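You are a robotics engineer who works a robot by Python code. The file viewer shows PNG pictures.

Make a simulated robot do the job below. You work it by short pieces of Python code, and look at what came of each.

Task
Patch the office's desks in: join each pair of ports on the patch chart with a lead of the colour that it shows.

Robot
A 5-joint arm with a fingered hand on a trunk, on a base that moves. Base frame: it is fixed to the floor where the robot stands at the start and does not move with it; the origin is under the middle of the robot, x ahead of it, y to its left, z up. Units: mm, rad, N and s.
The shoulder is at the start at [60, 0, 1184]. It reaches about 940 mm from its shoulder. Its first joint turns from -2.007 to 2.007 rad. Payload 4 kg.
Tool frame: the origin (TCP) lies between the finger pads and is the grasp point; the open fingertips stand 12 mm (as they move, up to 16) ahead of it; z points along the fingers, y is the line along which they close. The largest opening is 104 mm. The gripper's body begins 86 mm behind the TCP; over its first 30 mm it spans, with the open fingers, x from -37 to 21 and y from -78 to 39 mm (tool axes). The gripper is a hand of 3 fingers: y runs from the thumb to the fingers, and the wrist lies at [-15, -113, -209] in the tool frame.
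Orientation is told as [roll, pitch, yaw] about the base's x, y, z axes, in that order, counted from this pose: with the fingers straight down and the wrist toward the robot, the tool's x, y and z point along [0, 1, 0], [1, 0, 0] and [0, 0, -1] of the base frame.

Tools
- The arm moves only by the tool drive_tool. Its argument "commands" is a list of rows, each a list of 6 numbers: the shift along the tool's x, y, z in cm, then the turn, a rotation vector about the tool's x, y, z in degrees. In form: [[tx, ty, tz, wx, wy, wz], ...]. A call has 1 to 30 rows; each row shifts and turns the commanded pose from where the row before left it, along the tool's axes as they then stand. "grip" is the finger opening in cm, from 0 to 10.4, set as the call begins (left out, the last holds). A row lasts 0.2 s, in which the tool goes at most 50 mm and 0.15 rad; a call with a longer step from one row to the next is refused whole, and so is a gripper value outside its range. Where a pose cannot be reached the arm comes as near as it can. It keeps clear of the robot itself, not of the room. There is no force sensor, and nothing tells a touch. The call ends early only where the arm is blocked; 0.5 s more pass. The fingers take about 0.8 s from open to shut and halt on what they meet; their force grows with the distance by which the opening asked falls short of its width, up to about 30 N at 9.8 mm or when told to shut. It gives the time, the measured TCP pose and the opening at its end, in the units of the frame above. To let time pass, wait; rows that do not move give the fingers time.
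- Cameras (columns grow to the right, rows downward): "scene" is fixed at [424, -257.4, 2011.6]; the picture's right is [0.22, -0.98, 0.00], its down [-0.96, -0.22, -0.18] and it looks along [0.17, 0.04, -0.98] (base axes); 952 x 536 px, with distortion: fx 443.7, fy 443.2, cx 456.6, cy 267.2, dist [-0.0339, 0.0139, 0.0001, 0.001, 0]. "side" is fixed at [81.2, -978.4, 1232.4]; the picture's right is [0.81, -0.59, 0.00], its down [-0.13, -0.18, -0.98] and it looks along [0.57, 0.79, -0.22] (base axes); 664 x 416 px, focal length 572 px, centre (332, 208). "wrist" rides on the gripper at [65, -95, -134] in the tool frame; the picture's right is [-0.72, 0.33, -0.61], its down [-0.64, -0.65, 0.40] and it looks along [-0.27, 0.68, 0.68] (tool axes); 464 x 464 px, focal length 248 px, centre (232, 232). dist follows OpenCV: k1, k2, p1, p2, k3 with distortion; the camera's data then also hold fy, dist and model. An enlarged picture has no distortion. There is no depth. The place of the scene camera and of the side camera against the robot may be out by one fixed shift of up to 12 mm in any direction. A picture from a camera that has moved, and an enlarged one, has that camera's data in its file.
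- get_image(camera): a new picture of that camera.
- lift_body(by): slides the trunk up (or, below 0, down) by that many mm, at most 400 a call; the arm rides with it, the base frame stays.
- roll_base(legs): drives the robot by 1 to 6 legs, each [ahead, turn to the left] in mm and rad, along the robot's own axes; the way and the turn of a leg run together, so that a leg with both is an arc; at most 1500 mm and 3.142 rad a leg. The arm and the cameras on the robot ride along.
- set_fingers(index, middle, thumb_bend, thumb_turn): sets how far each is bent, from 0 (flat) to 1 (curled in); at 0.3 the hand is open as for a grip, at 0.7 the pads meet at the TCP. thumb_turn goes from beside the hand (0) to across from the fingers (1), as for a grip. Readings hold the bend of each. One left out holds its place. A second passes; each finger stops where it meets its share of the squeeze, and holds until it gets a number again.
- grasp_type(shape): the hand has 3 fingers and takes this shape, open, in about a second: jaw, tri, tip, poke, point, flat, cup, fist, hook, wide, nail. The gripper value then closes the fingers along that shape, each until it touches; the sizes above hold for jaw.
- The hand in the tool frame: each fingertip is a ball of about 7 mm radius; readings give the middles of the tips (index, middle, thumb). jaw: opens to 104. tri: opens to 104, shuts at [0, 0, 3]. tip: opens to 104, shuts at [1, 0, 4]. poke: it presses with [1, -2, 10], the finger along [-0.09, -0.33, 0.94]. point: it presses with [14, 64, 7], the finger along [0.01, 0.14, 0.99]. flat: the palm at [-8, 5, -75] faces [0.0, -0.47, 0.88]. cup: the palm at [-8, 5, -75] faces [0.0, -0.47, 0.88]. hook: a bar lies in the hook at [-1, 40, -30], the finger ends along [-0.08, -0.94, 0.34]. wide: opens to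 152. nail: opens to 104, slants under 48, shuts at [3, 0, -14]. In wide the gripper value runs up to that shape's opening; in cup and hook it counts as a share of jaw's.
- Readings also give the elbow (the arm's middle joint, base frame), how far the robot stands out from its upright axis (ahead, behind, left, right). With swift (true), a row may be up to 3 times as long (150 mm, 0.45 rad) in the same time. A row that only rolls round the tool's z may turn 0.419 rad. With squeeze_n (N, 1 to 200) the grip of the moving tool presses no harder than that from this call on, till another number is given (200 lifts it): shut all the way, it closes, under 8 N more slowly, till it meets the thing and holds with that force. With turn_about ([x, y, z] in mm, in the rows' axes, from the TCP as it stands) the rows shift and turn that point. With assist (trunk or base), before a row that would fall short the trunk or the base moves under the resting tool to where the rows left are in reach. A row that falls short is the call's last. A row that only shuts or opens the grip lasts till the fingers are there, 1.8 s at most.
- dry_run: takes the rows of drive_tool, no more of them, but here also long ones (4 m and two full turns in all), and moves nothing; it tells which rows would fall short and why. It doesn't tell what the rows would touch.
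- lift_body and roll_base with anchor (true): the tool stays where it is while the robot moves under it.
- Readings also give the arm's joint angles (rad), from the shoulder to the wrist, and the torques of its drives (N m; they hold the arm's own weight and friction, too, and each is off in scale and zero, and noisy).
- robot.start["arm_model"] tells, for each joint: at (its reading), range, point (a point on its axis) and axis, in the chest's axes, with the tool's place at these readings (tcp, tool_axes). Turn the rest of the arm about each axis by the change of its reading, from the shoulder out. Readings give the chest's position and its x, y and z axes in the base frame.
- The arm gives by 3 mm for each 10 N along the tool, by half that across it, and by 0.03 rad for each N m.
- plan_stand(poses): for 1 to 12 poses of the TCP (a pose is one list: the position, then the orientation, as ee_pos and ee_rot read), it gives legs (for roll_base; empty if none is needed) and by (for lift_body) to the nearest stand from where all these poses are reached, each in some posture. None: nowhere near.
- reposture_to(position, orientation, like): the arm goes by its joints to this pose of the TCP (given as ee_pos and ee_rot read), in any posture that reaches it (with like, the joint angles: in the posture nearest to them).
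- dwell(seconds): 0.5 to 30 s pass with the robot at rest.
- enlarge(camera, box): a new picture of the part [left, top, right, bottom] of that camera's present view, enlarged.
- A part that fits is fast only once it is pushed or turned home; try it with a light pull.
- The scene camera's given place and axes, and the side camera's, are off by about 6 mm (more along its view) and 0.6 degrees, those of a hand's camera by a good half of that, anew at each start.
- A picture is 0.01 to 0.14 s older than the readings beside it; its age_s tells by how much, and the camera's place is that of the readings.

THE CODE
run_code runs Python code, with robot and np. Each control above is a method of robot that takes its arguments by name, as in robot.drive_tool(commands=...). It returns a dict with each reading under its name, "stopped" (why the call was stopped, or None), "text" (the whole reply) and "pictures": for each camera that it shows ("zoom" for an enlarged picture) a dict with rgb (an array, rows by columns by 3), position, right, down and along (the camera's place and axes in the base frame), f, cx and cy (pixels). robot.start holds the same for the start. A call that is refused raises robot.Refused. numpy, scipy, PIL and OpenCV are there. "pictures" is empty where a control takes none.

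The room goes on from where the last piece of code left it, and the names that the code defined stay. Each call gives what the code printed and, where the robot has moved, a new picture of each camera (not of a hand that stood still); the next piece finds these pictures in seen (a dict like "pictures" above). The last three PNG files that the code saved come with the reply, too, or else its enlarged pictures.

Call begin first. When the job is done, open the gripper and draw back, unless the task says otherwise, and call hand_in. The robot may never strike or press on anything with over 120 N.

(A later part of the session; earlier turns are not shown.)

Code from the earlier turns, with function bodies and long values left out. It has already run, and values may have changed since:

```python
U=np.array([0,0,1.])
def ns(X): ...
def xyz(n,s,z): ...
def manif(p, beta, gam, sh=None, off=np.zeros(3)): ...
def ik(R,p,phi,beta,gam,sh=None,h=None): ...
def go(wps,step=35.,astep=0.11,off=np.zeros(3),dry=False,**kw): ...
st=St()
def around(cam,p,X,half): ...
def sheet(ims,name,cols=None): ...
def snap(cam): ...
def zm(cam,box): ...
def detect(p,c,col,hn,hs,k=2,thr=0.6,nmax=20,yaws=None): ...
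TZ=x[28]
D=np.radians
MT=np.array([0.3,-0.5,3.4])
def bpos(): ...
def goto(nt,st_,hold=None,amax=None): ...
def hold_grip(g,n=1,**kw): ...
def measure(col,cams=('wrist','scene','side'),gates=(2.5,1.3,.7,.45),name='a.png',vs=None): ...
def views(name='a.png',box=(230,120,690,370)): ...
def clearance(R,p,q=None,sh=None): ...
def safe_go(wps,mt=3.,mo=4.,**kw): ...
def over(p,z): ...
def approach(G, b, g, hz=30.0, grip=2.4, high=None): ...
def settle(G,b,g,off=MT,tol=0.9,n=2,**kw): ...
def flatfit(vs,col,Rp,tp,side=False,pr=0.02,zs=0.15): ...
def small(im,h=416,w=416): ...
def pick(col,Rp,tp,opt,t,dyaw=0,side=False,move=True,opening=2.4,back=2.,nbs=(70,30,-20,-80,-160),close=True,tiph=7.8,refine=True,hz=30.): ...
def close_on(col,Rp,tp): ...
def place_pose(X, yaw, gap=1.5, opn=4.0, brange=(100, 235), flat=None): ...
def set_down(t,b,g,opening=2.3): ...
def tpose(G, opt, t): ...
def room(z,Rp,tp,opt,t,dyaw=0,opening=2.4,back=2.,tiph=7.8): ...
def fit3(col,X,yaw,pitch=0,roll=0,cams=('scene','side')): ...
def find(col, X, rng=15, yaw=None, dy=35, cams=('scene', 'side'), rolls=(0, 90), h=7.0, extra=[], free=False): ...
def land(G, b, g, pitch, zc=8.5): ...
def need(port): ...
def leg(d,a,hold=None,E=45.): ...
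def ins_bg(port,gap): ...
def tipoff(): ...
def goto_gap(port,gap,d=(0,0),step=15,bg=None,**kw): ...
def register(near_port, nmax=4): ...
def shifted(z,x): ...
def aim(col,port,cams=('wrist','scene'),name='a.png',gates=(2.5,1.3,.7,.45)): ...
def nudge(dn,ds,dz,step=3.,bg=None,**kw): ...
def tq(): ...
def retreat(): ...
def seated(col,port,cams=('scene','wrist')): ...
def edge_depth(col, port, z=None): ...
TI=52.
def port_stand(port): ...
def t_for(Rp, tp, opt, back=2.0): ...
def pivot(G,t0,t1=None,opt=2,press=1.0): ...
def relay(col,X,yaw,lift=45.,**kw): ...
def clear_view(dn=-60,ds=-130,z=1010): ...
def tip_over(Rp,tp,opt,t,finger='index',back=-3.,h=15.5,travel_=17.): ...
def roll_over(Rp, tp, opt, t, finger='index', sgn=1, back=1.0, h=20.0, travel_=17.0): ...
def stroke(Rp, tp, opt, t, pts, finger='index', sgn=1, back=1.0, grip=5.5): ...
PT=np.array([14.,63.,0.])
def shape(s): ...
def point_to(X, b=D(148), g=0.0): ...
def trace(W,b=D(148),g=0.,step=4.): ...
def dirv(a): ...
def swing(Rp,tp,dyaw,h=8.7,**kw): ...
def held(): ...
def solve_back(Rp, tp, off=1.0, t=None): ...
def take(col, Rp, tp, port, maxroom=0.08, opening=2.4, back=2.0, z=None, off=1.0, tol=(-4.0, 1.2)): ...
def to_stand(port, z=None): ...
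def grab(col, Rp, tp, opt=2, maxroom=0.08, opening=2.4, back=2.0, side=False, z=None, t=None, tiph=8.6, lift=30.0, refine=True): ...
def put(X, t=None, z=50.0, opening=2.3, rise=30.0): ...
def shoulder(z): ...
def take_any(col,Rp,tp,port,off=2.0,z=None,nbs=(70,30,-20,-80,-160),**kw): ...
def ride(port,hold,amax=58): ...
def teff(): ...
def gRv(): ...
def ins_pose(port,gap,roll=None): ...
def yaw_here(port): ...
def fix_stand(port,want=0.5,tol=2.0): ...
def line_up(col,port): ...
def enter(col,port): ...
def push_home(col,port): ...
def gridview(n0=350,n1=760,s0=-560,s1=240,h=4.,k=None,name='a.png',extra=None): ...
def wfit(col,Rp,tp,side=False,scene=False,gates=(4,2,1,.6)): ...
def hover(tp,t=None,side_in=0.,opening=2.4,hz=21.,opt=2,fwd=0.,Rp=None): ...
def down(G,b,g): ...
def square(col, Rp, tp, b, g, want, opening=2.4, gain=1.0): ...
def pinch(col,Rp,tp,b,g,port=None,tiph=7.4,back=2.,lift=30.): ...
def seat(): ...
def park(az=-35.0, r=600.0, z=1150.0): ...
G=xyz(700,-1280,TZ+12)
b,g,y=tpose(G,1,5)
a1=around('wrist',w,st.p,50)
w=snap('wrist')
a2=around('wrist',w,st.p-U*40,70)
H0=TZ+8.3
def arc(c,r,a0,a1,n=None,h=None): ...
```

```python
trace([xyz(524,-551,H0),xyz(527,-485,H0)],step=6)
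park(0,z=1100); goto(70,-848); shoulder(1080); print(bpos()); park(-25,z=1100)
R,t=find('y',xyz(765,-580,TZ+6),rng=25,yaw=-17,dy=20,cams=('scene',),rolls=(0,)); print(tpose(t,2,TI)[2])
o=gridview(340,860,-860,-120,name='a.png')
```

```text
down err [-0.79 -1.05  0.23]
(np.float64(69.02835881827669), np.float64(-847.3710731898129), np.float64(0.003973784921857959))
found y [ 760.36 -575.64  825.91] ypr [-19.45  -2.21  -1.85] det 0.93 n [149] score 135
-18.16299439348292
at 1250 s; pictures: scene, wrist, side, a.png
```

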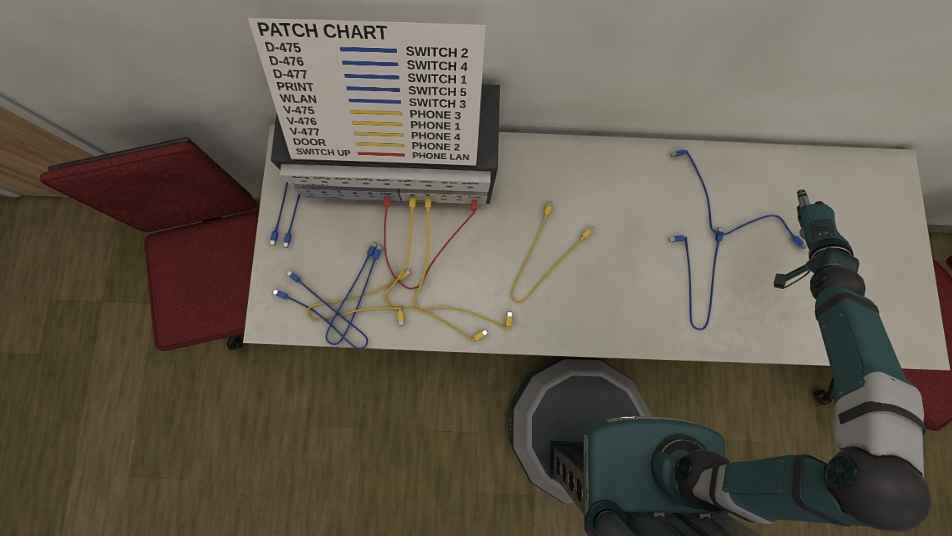

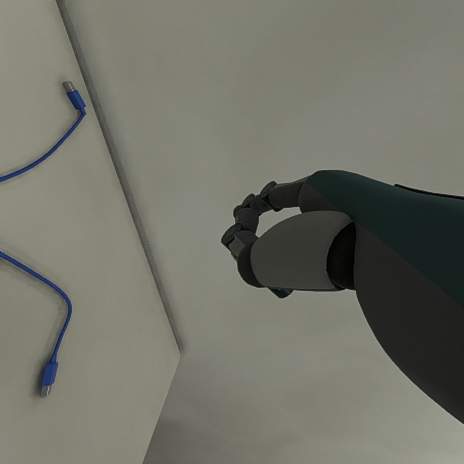

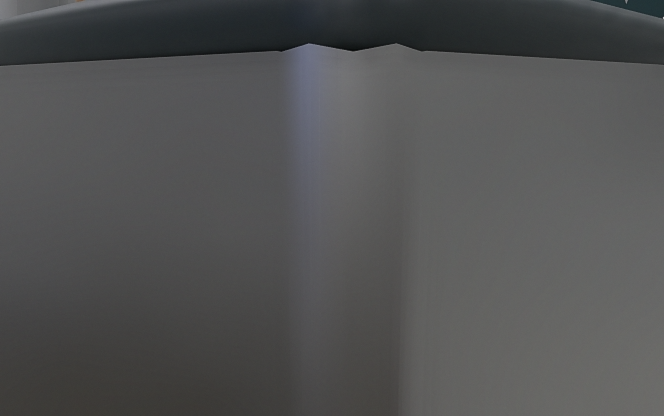

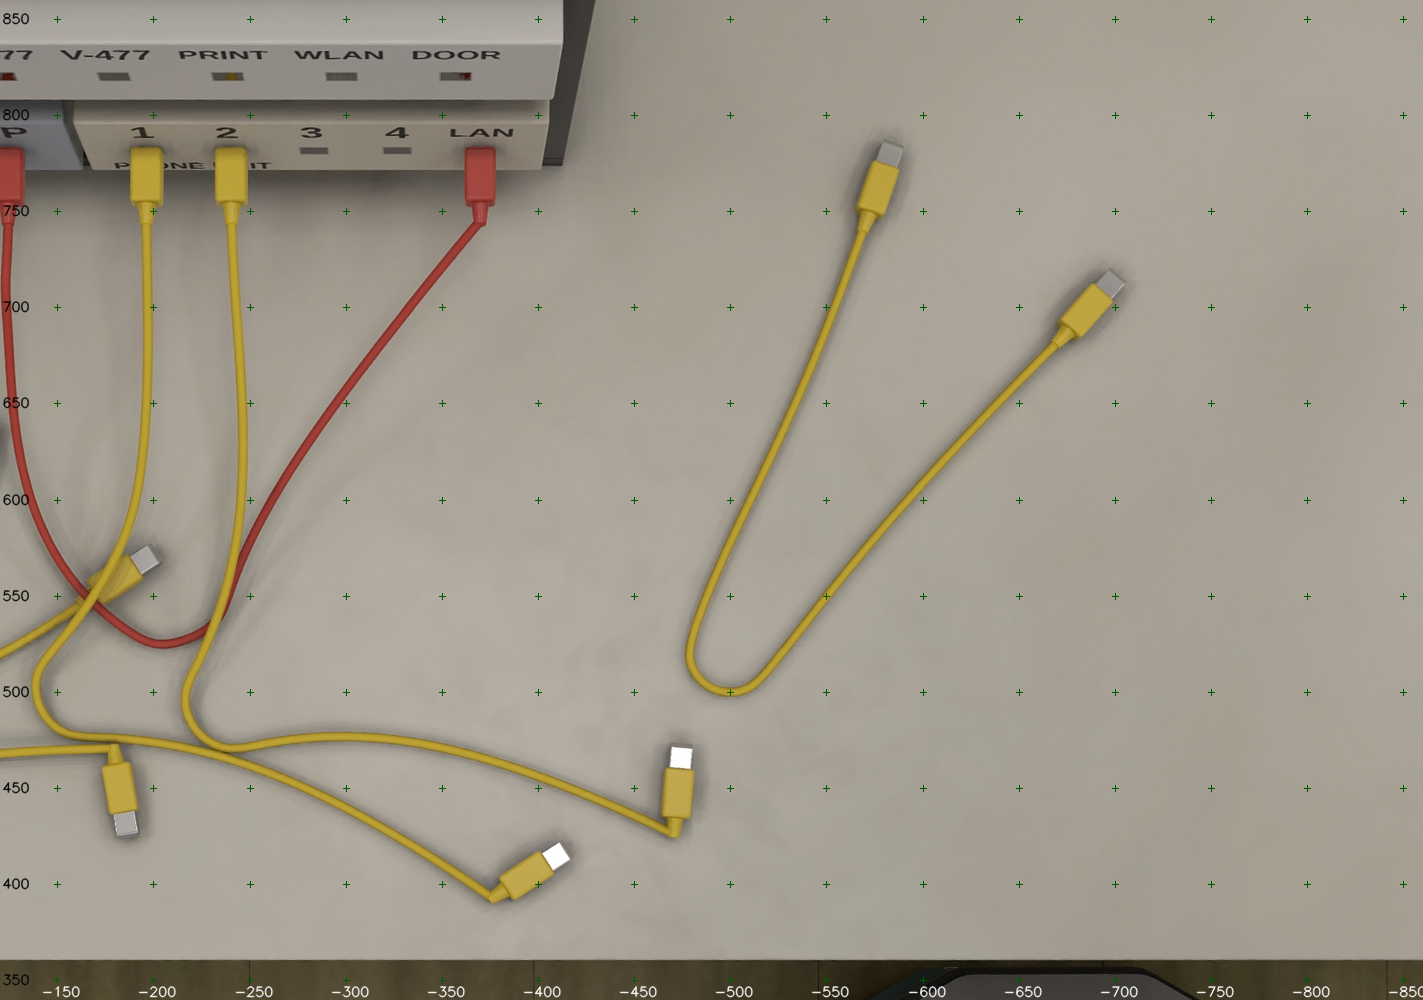

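```python
b,g,y=hover(t,Rp=R); R2,t2=wfit('y',R,t); t2=(t+t2)/2; st.pims=st.pims[-1:]
pinch('y',R,t2,b,g); sheet(st.pims,'b.png')
safe_go([(xyz(705,-520,TZ+100),None,None),(xyz(690,-400,TZ+135),None,None),(xyz(685,-280,TZ+125),None,None)],off=MT,step=14)
measure('y',cams=('wrist','scene'),name=None); seat(); print(yaw_here('P3'))
line_up('y','P3'); seat(); sheet(st.ims,'a.png')
```

```text
hand yaw -18.2
wfit [ 760.73 -574.15  825.73] [-19.48  -0.08  -0.58] [172]
down err [ 0.88 -0.39  0.26]
plug [ 760.6 -573.   854.7] ypr [-20.9  -2.5  -1. ] in tool [0.8 0.9 5.3] ([100, 50], [0.13, 0.13])
seat: along -1.1, over the middle 1.9, skew -3.0, t_eff 49.3
plug [ 685.2 -279.3  943.4] ypr [  3.8 -11.5  -1.7] in tool [1.  1.2 5. ] ([49, 60], [0.13, 0.13])
seat: along -0.6, over the middle 1.1, skew -0.1, t_eff 40.6
(np.float64(0.644763982615796), np.float64(631.6545324533598))
tip [-11.48  -1.15   0.38] ypr [  2.6 -13.1  -0.4] reg 3 ([104, 57], [0.16, 0.11])
tip [-4.69 -0.28  1.06] ypr [  2.4 -13.3  -1.1] reg 2 ([100, 55], [0.13, 0.11])
tip [-1.93  0.39  0.8 ] ypr [  2.4 -13.4  -1.4] reg 2 ([103, 55], [0.16, 0.09])
seat: along -0.7, over the middle 1.6, skew 1.7, t_eff 38.6
at 1271 s; pictures: scene, wrist, side, b.png, a.png
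```

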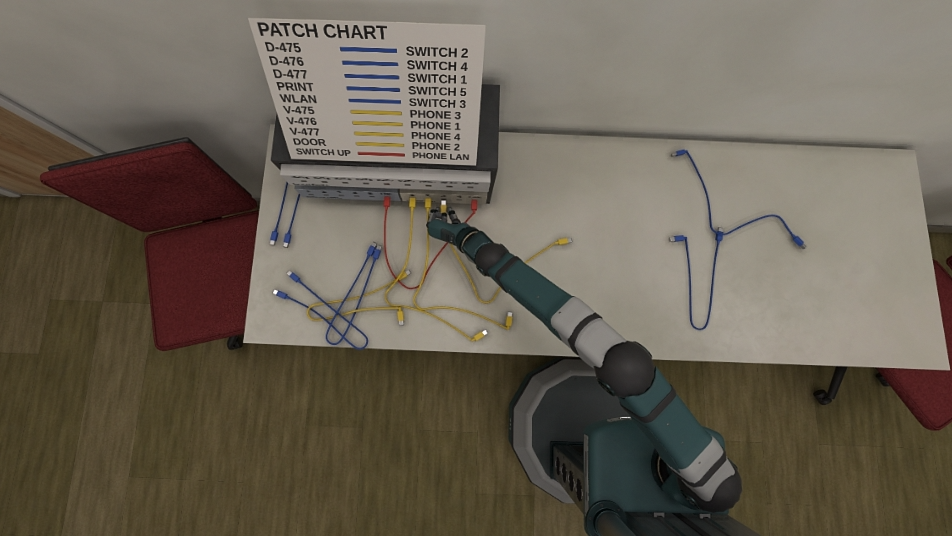

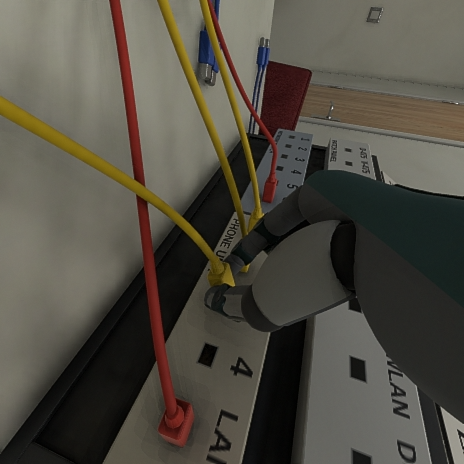

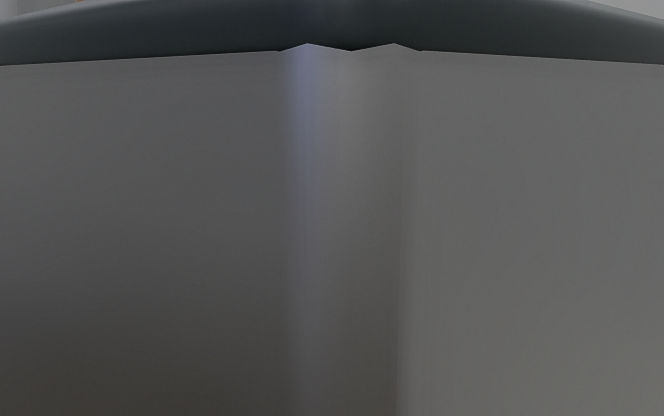

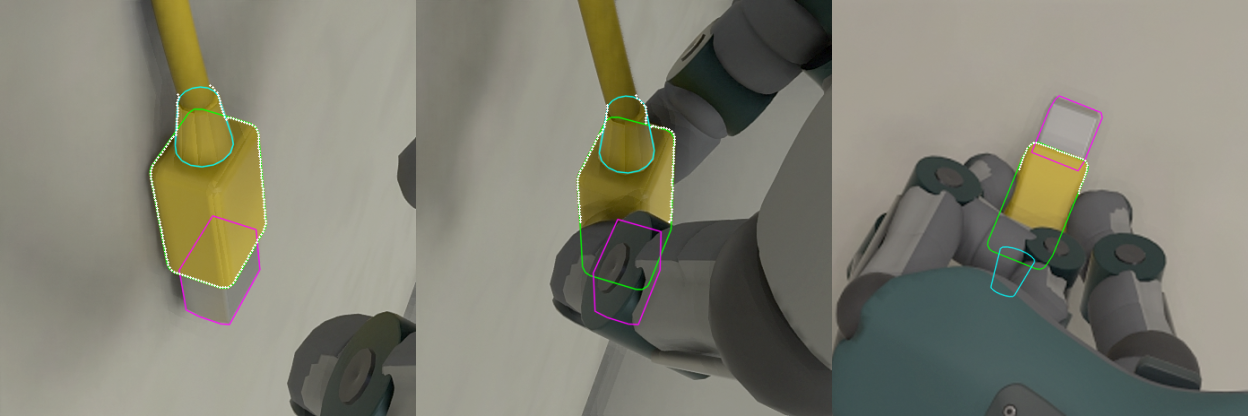

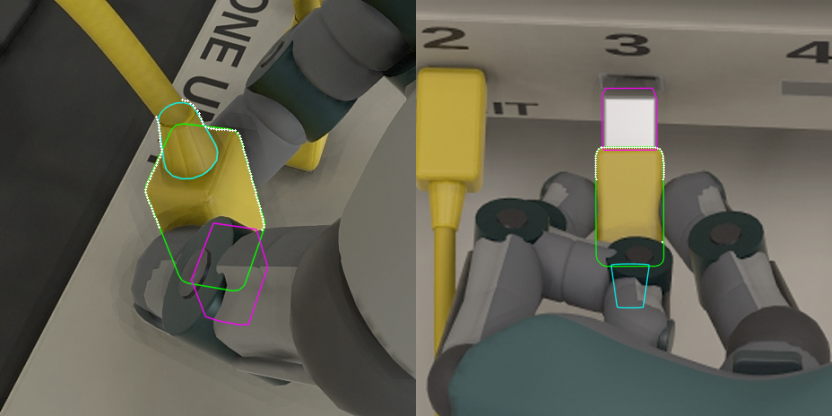

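```python
enter('y','P3'); push_home('y','P3'); print('P2 edge',edge_depth('y','P2')[0])
park(-25,z=1100); o=gridview(340,860,-860,-120,name='b.png')
```

```text
tip [2.16 0.15 0.17] ypr [  2.3 -12.5  -1.6] reg 2 ([101, 53], [0.14, 0.11])
tip [ 4.09 -0.16  0.23] ypr [ 1.6 -1.2 -0.1] reg 2 ([95, 52], [0.11, 0.13])
 J1 2.1
tip [7.44 0.08 0.22] ypr [ 1.5  0.1 -0.8] reg 2 ([96, 48], [0.12, 0.09])
 J1 3.5 edge -5.9
tip [9.3  0.04 0.31] ypr [ 0.6 -0.2  0.7] reg 2 ([99, 42], [0.12, 0.1])
 J1 6.5 edge -4.0
tip [13.56 -0.05  0.44] ypr [-0.3 -0.7  0.9] reg 2 ([97, 45], [0.12, 0.15])
 J1 7.7 edge 0.3
 pull J1 -1.0 edge 0.2
P3 edge after release 0.1
P2 edge 0.19999999999994245
at 1289 s; pictures: scene, wrist, side, a.png, b.png
```

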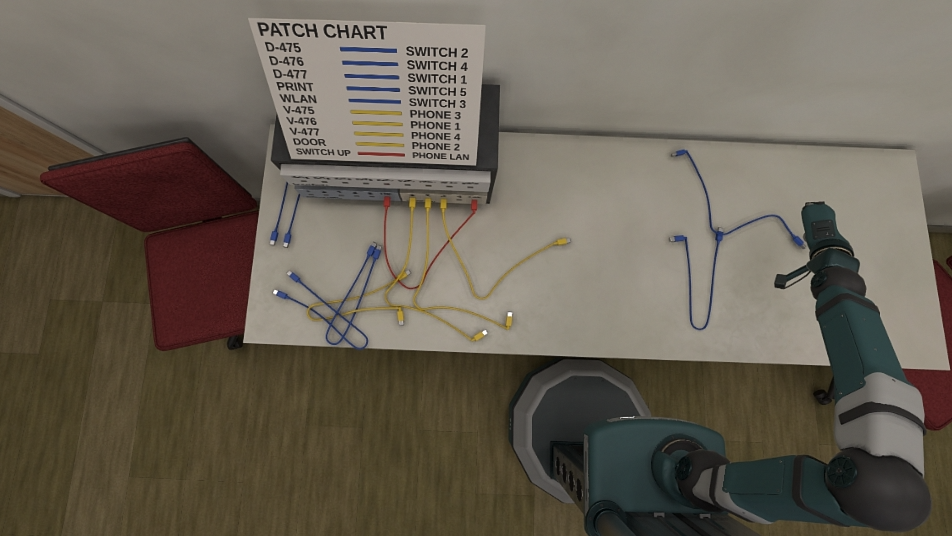

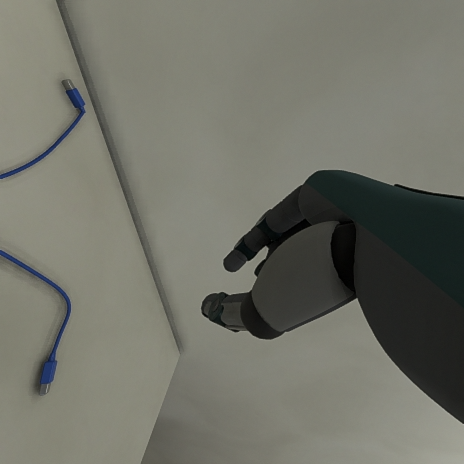

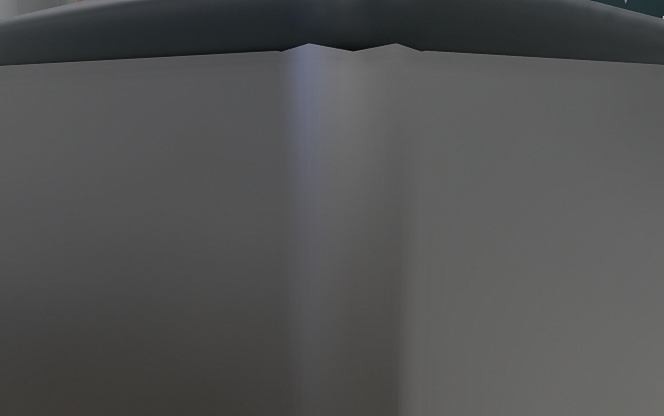

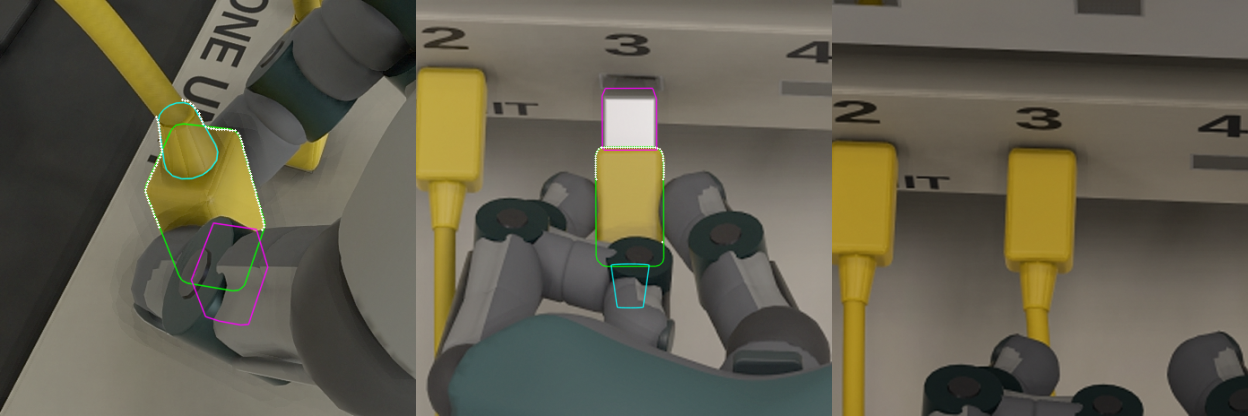

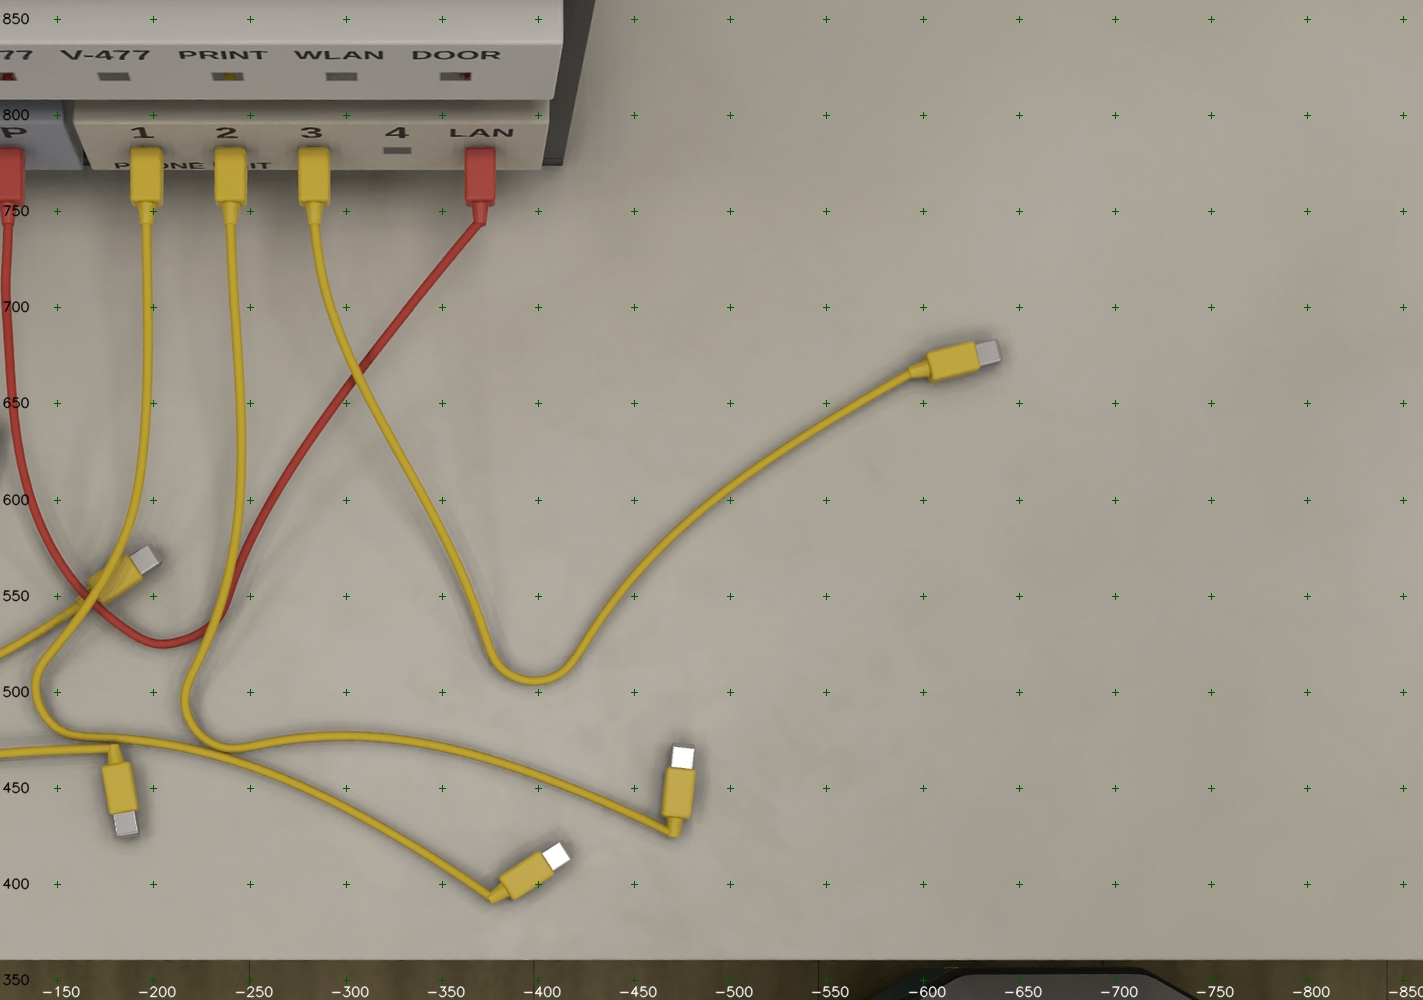

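```python
shoulder(1180)
trace([xyz(530,-398,H0),xyz(522,-285,H0)],step=6)
clear_view(0,-280,1060)
dt=detect(zm('scene',(470,200,620,284)),xyz(630,-540,TZ+7),'y',55,70,nmax=1,thr=.5); print([(ns(d[0]),np.degrees(d[1]),d[2]) for d in dt])
o=gridview(340,860,-860,-120,name='a.png')
```

```text
down err [-0.46 -0.84 -0.81]
[(array([ 641.5 , -515.5 ,  826.91]), np.float64(-69.99999999999991), 0.9616180658340454)]
at 1311 s; pictures: scene, wrist, side, a.png
```

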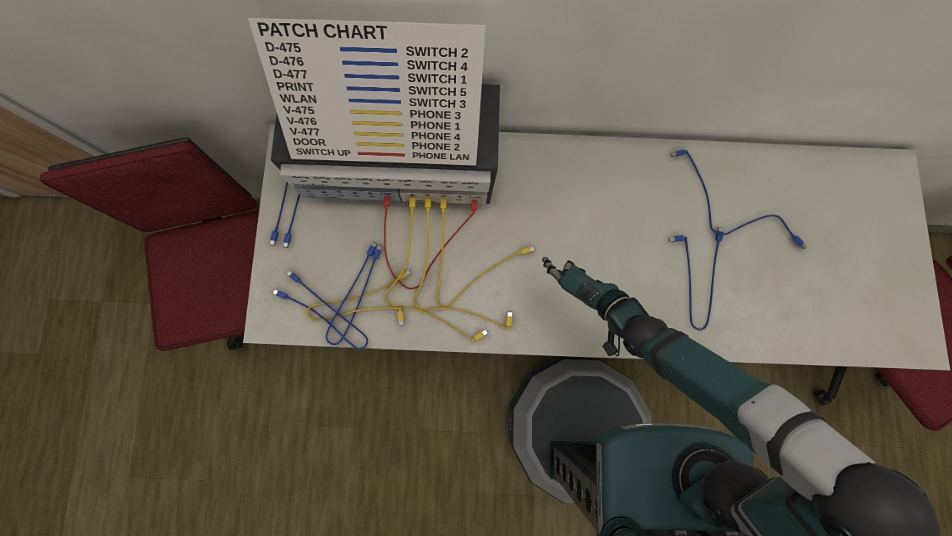

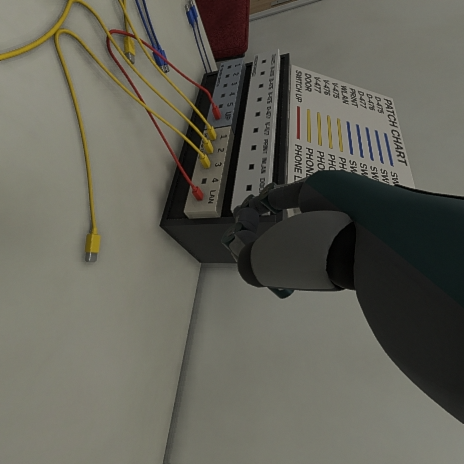

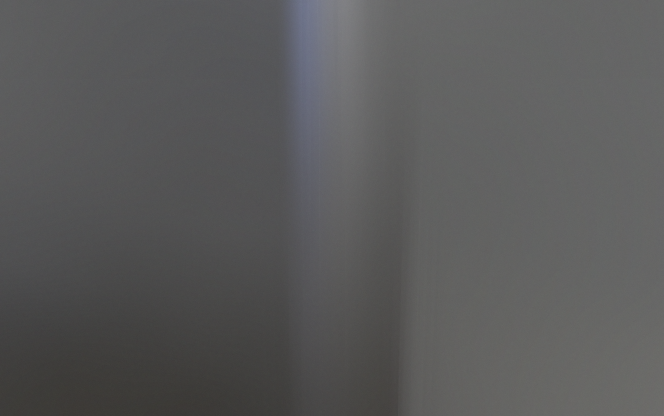

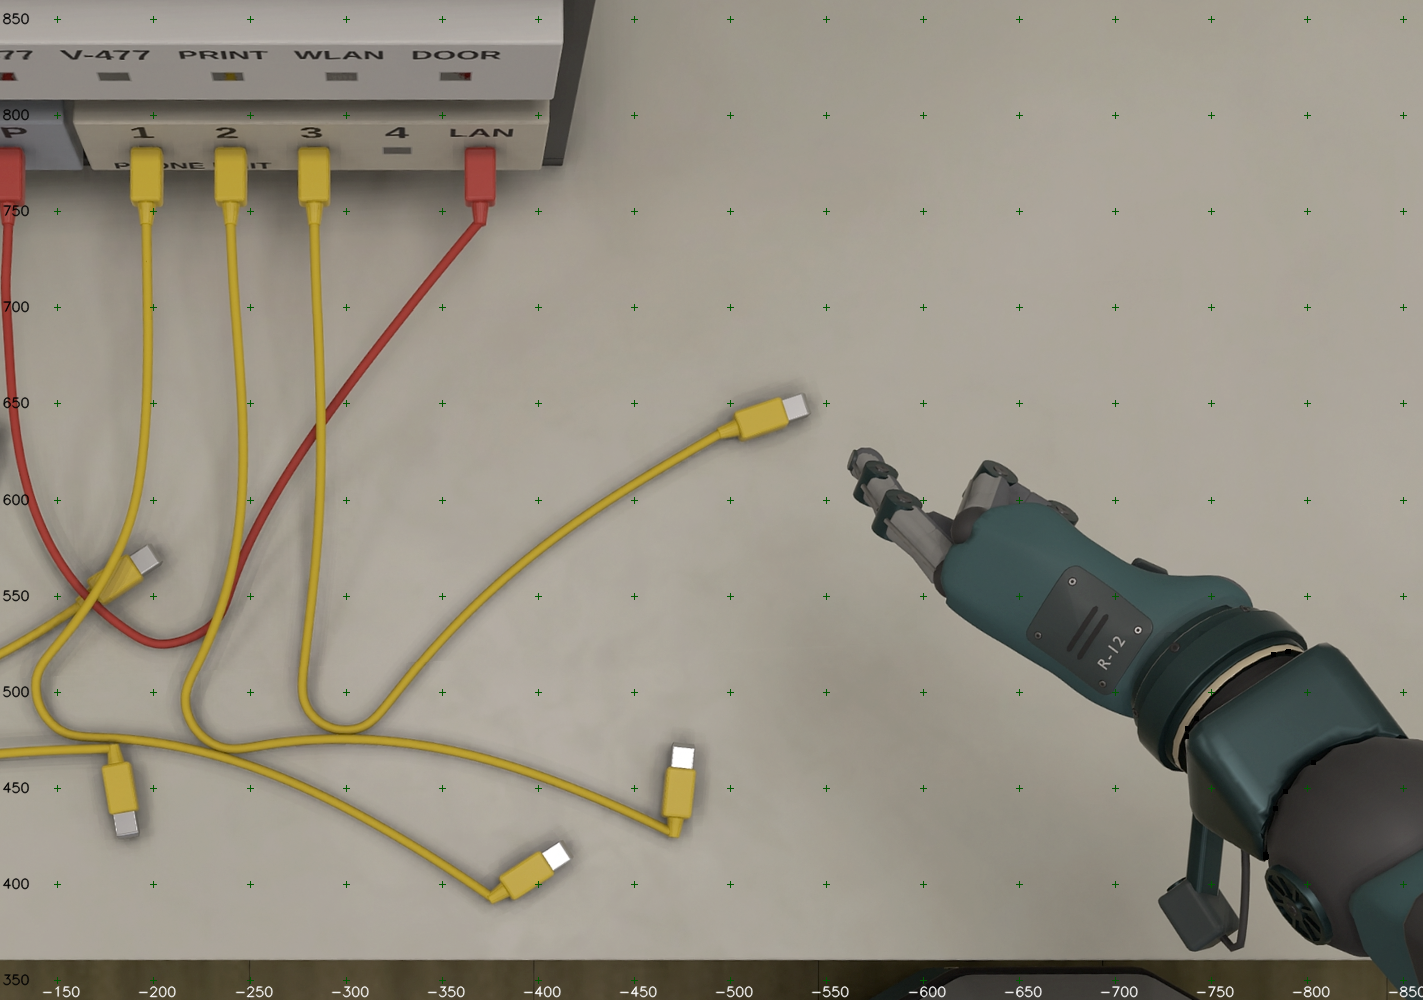

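```python
trace(arc((482,-300),232,-45,-87),step=6)
park(0,z=1100); goto(70,-625); shoulder(1100); print(bpos())
for t_ in (52,75,97,115): 
    X=xyz(560,-60,TZ+400); b,g,y=tpose(X,2,t_); R_,p_,phi=manif(X,b,g,off=MT); print(t_,np.degrees([b,g]),y,ik(R_,p_,phi,b,g))
for X in (xyz(572,-80,H0),xyz(590,12,H0)):
    R_,p_,phi=manif(X,D(135),0.,off=PT); print(ik(R_,p_,phi,D(135),0.)[1:],clearance(R_,p_))
o=gridview(330,760,-600,240,name='a.png')
```

```text
down err [-0.6  0.8 -1.7]
(np.float64(69.03804168551117), np.float64(-623.9119719962341), np.float64(0.003464005473095888))
52 [119.45 -64.82] 11.109068423765738 (array([-0.95,  0.39,  0.  ,  1.4 ,  0.  ,  0.3 , -1.13]), True, np.float64(579.3927097817752))
75 [101.93 -80.84] 17.450137910816615 (array([-0.96,  0.33,  0.  ,  1.69,  0.  , -0.24, -1.41]), True, np.float64(516.261822072558))
97 [ 84.41 -94.23] 18.522169051470577 (array([-0.97,  0.41,  0.  ,  1.83,  0.  , -0.76, -1.64]), True, np.float64(482.9372738800692))
115 [  70.27 -105.68] 16.124839858513848 (array([-0.97,  0.55,  0.  ,  1.82,  0.  , -1.14, -1.84]), True, np.float64(484.9143248091996))
(True, np.float64(504.8012550021765)) [ -0.37 165.66]
(True, np.float64(587.6538479671552)) [ -0.37 145.05]
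at 1348 s; pictures: scene, wrist, side, a.png
```

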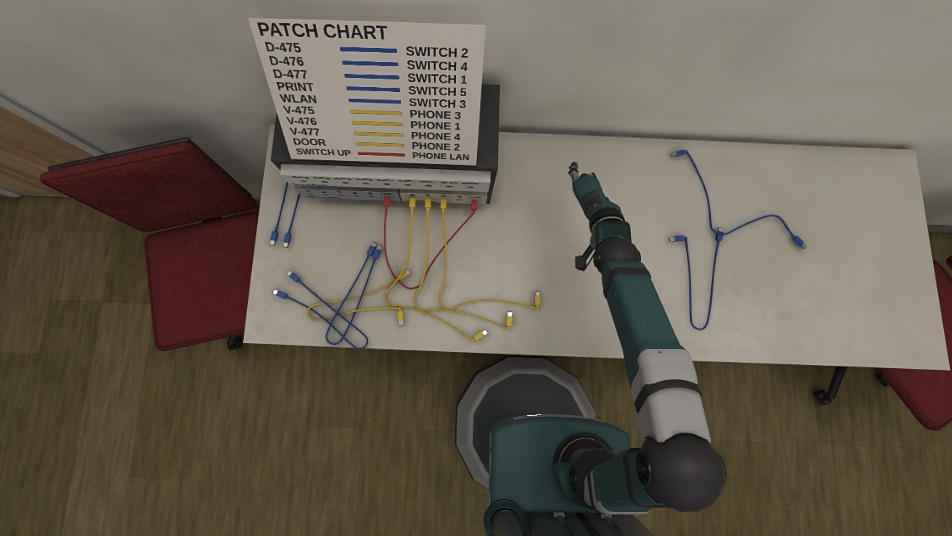

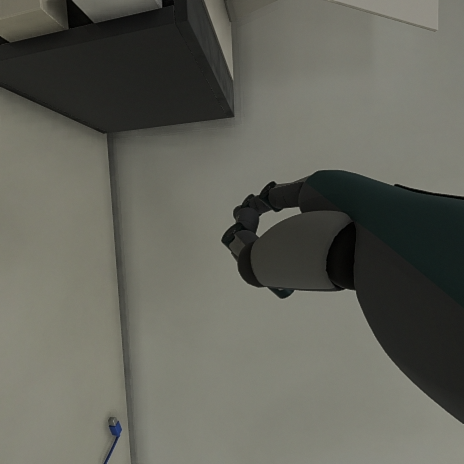

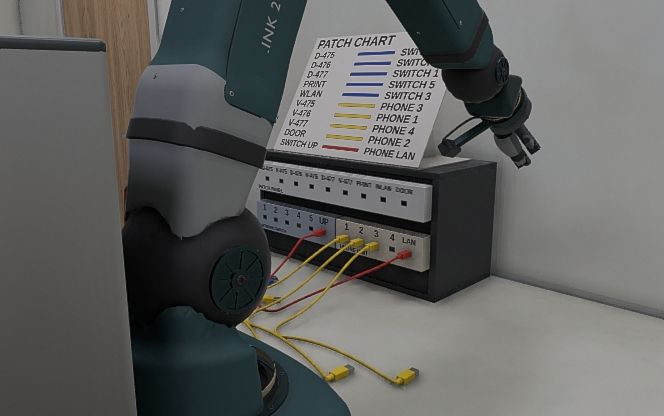

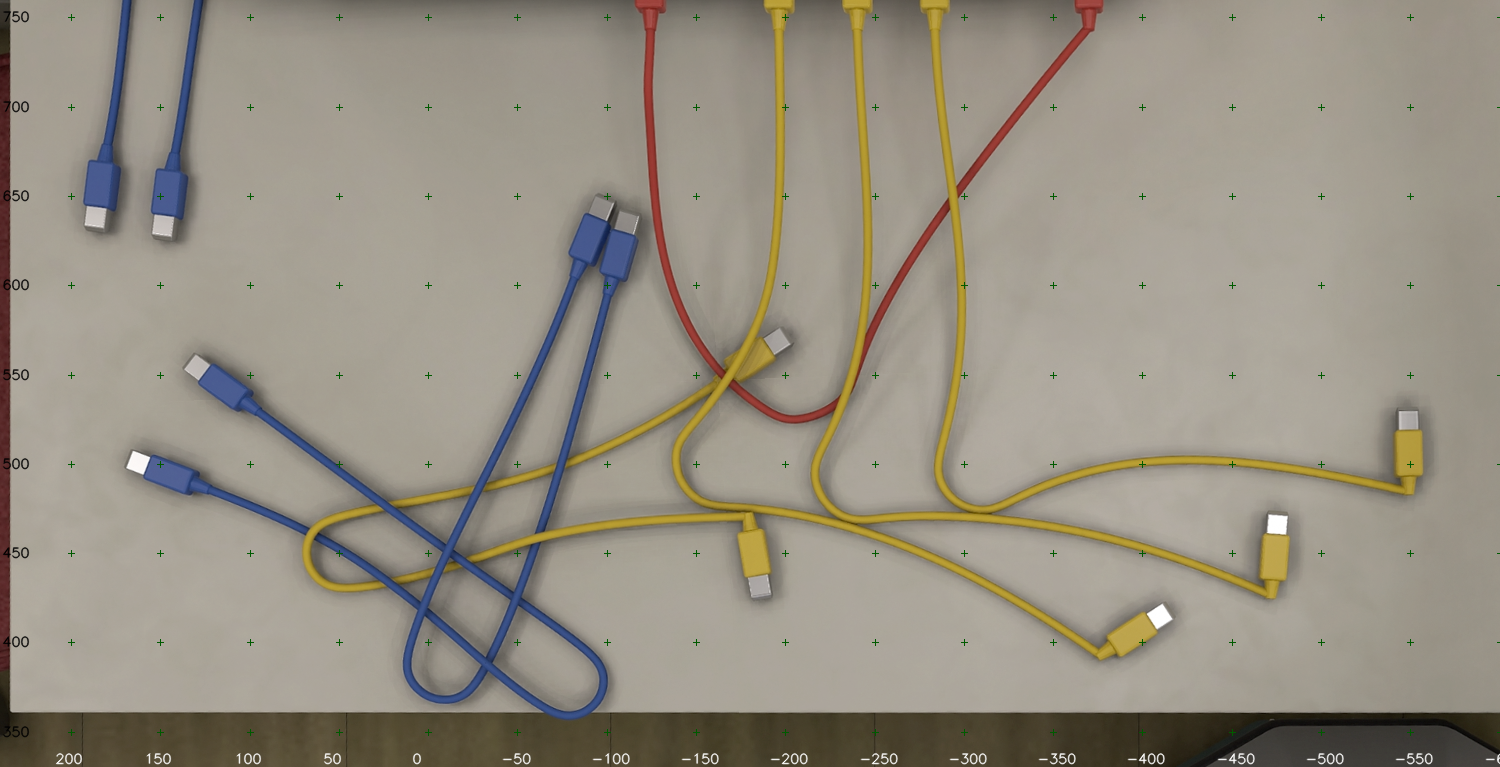

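```python
park(45,z=1050)
trace([xyz(563,-77,H0),xyz(578,-40,H0),xyz(583,-2,H0)],b=D(142),step=5)
clear_view(-30,-250,1060)
R,t=find('b',xyz(635,10,TZ+6),rng=30,yaw=0,dy=30,cams=('scene',),rolls=(0,),free=True); print(tpose(t,2,TI)[2])
o=gridview(330,760,-330,240,name='a.png')
```

```text
down err [ 1.68 -0.87 -0.08]
found b [645.54  -1.55 823.18] ypr [-0.53 -0.87  0.59] det 0.96 n [163] score 150
8.536245041123472
at 1366 s; pictures: scene, wrist, side, a.png
```

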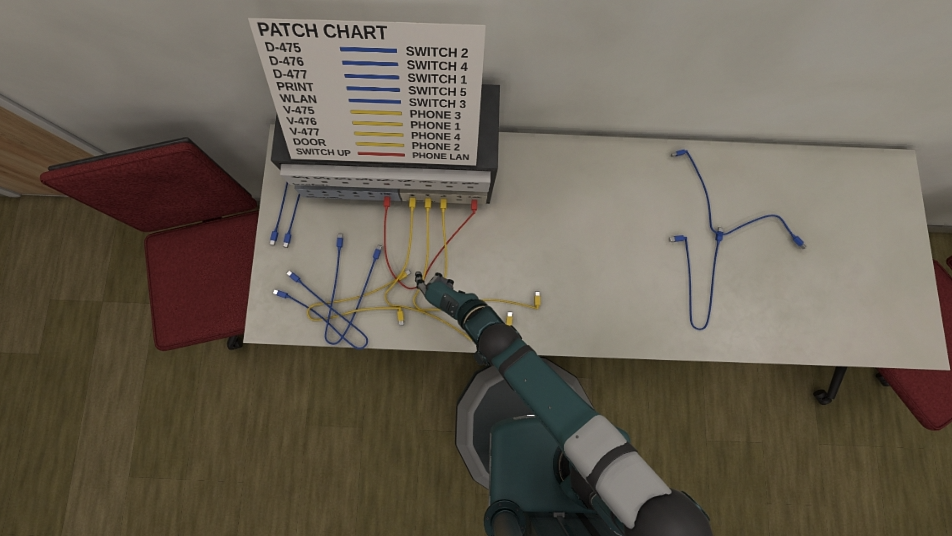

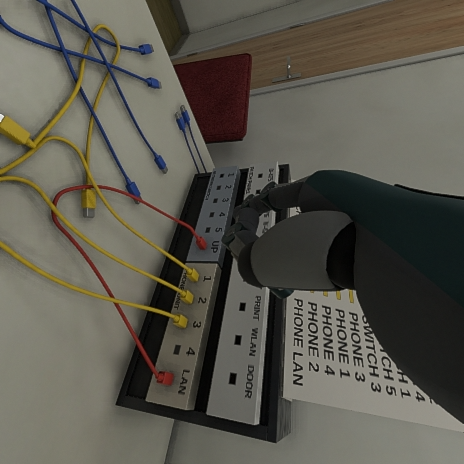

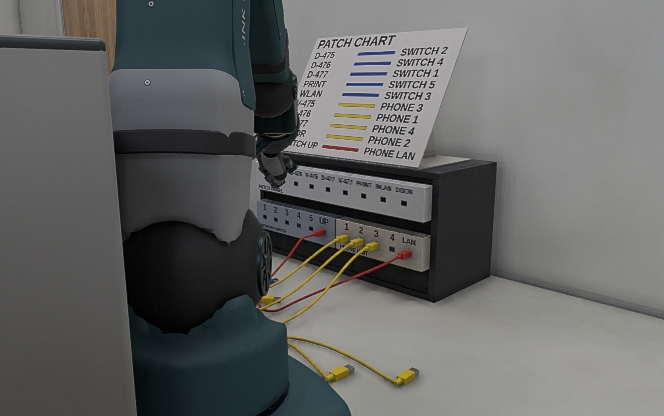

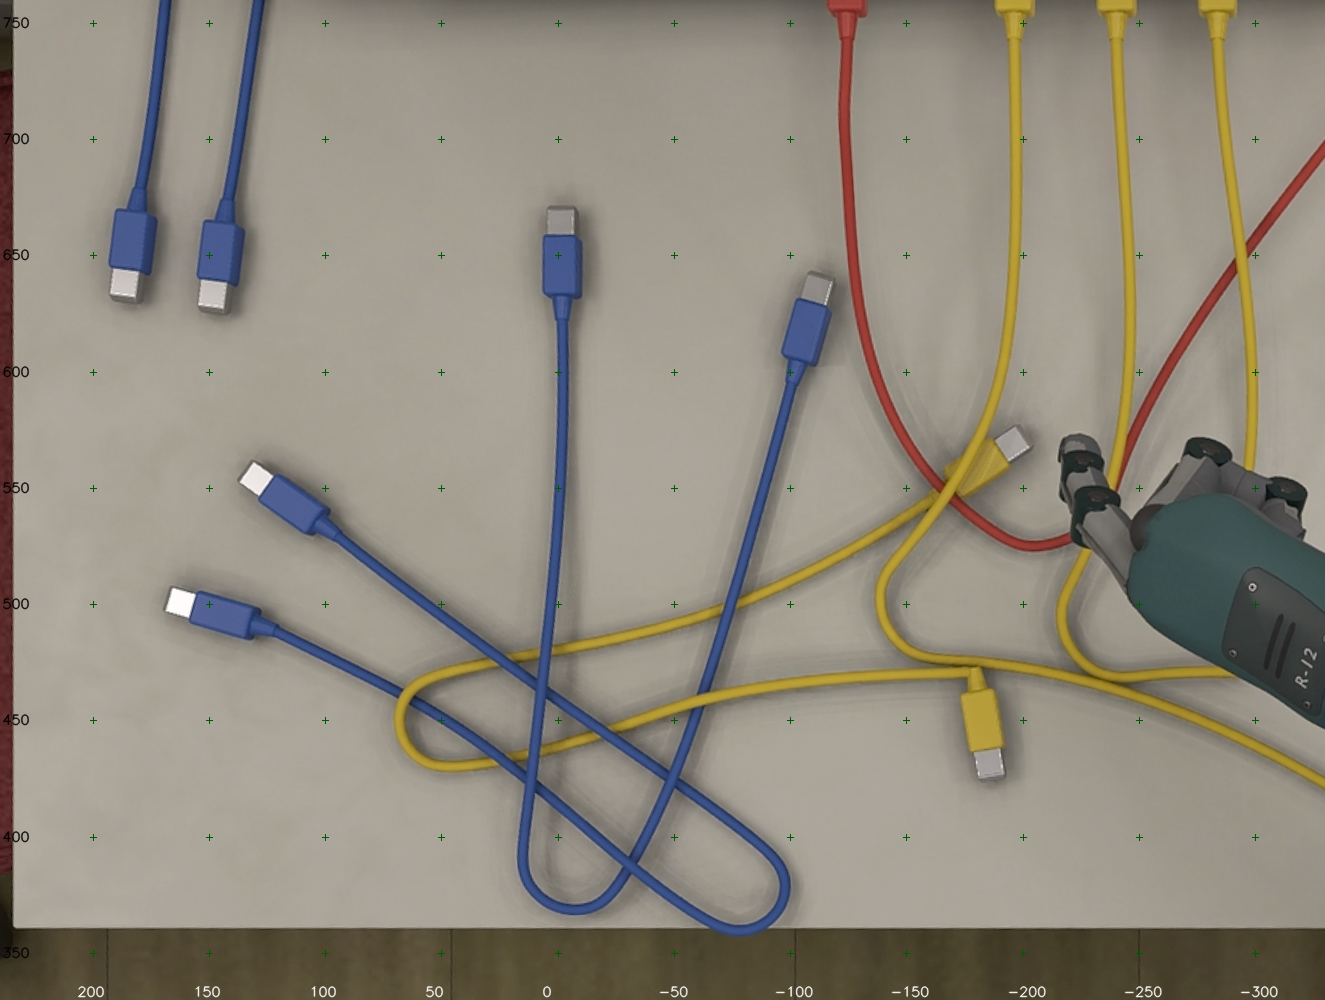

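```python
shoulder(1000)
R,t=find('b',t,rng=6,yaw=0,dy=10,cams=('scene',),rolls=(0,))
b,g,y=hover(t,fwd=9,Rp=R)
R3,t3=square('b',R,t,b,g,10.5,gain=1.3)
R3,t3=wfit('b',R3,t3,scene=True); print(tpose(t3,2,TI)[2]); sheet(st.pims[-2:],'a.png')
```

```text
found b [644.86  -2.3  825.9 ] ypr [-0.1   0.66  0.99] det 0.96 n [162] score 149
hand yaw 8.0
down err [ 0.15 -0.23  0.85]
wfit [643.91   7.69 825.82] [ 3.71 -0.41 -0.27] [180]
wfit [643.86   5.66 826.38] [ 4.07 -0.01 -1.78] [150, 86]
8.917615572775713
at 1380 s; pictures: scene, wrist, side, a.png
```

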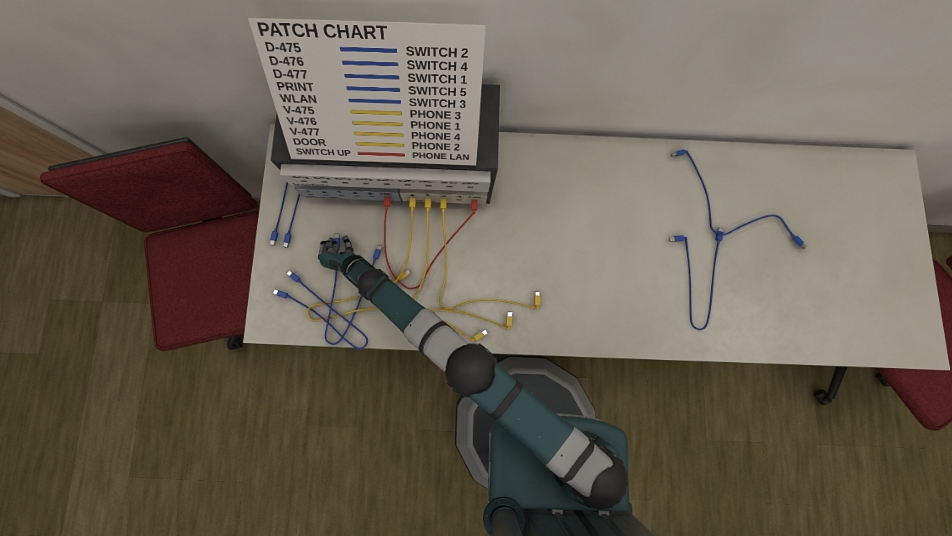

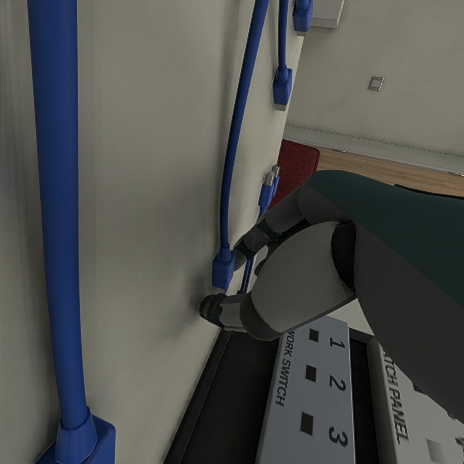

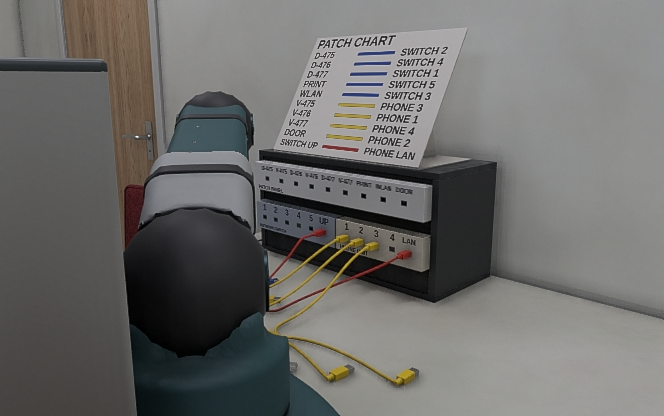

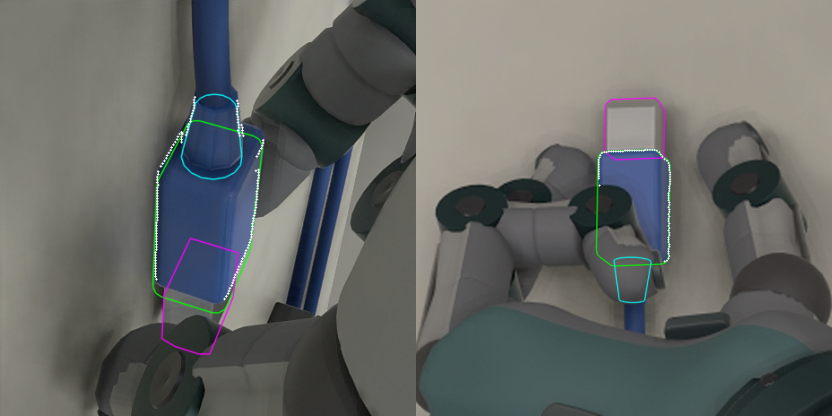

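```python
st.pims=[]
R4,t4=square('b',R3,t3,b,g,12,gain=2.0)
b,g,y=tpose(t4,2,TI); print(y)
M=st.p+st.R@MT; go([(over(t4+2*R4[:,0],TZ+8.6),b,g)],off=MT,step=4)
R4,t4=wfit('b',R4,t4,scene=True); st.pims=st.pims[-2:]
pinch('b',R4,t4,b,g); sheet(st.pims[-3:],'a.png')
```

```text
down err [ 1.04 -0.47 -0.03]
wfit [644.54  16.13 825.64] [ 6.7  -0.48  0.01] [183]
9.32670550704709
wfit [642.72  14.01 825.97] [ 7.69  0.42 -0.98] [150, 108]
err [-1.65 -1.73 -0.15]
plug [642.5  12.2 853.8] ypr [ 7.8  0.3 -3. ] in tool [ 0.7 -0.4  6. ] ([92, 74], [0.16, 0.12])
seat: along -1.5, over the middle 1.6, skew -1.6, t_eff 52.2
at 1389 s; pictures: scene, wrist, side, a.png
```

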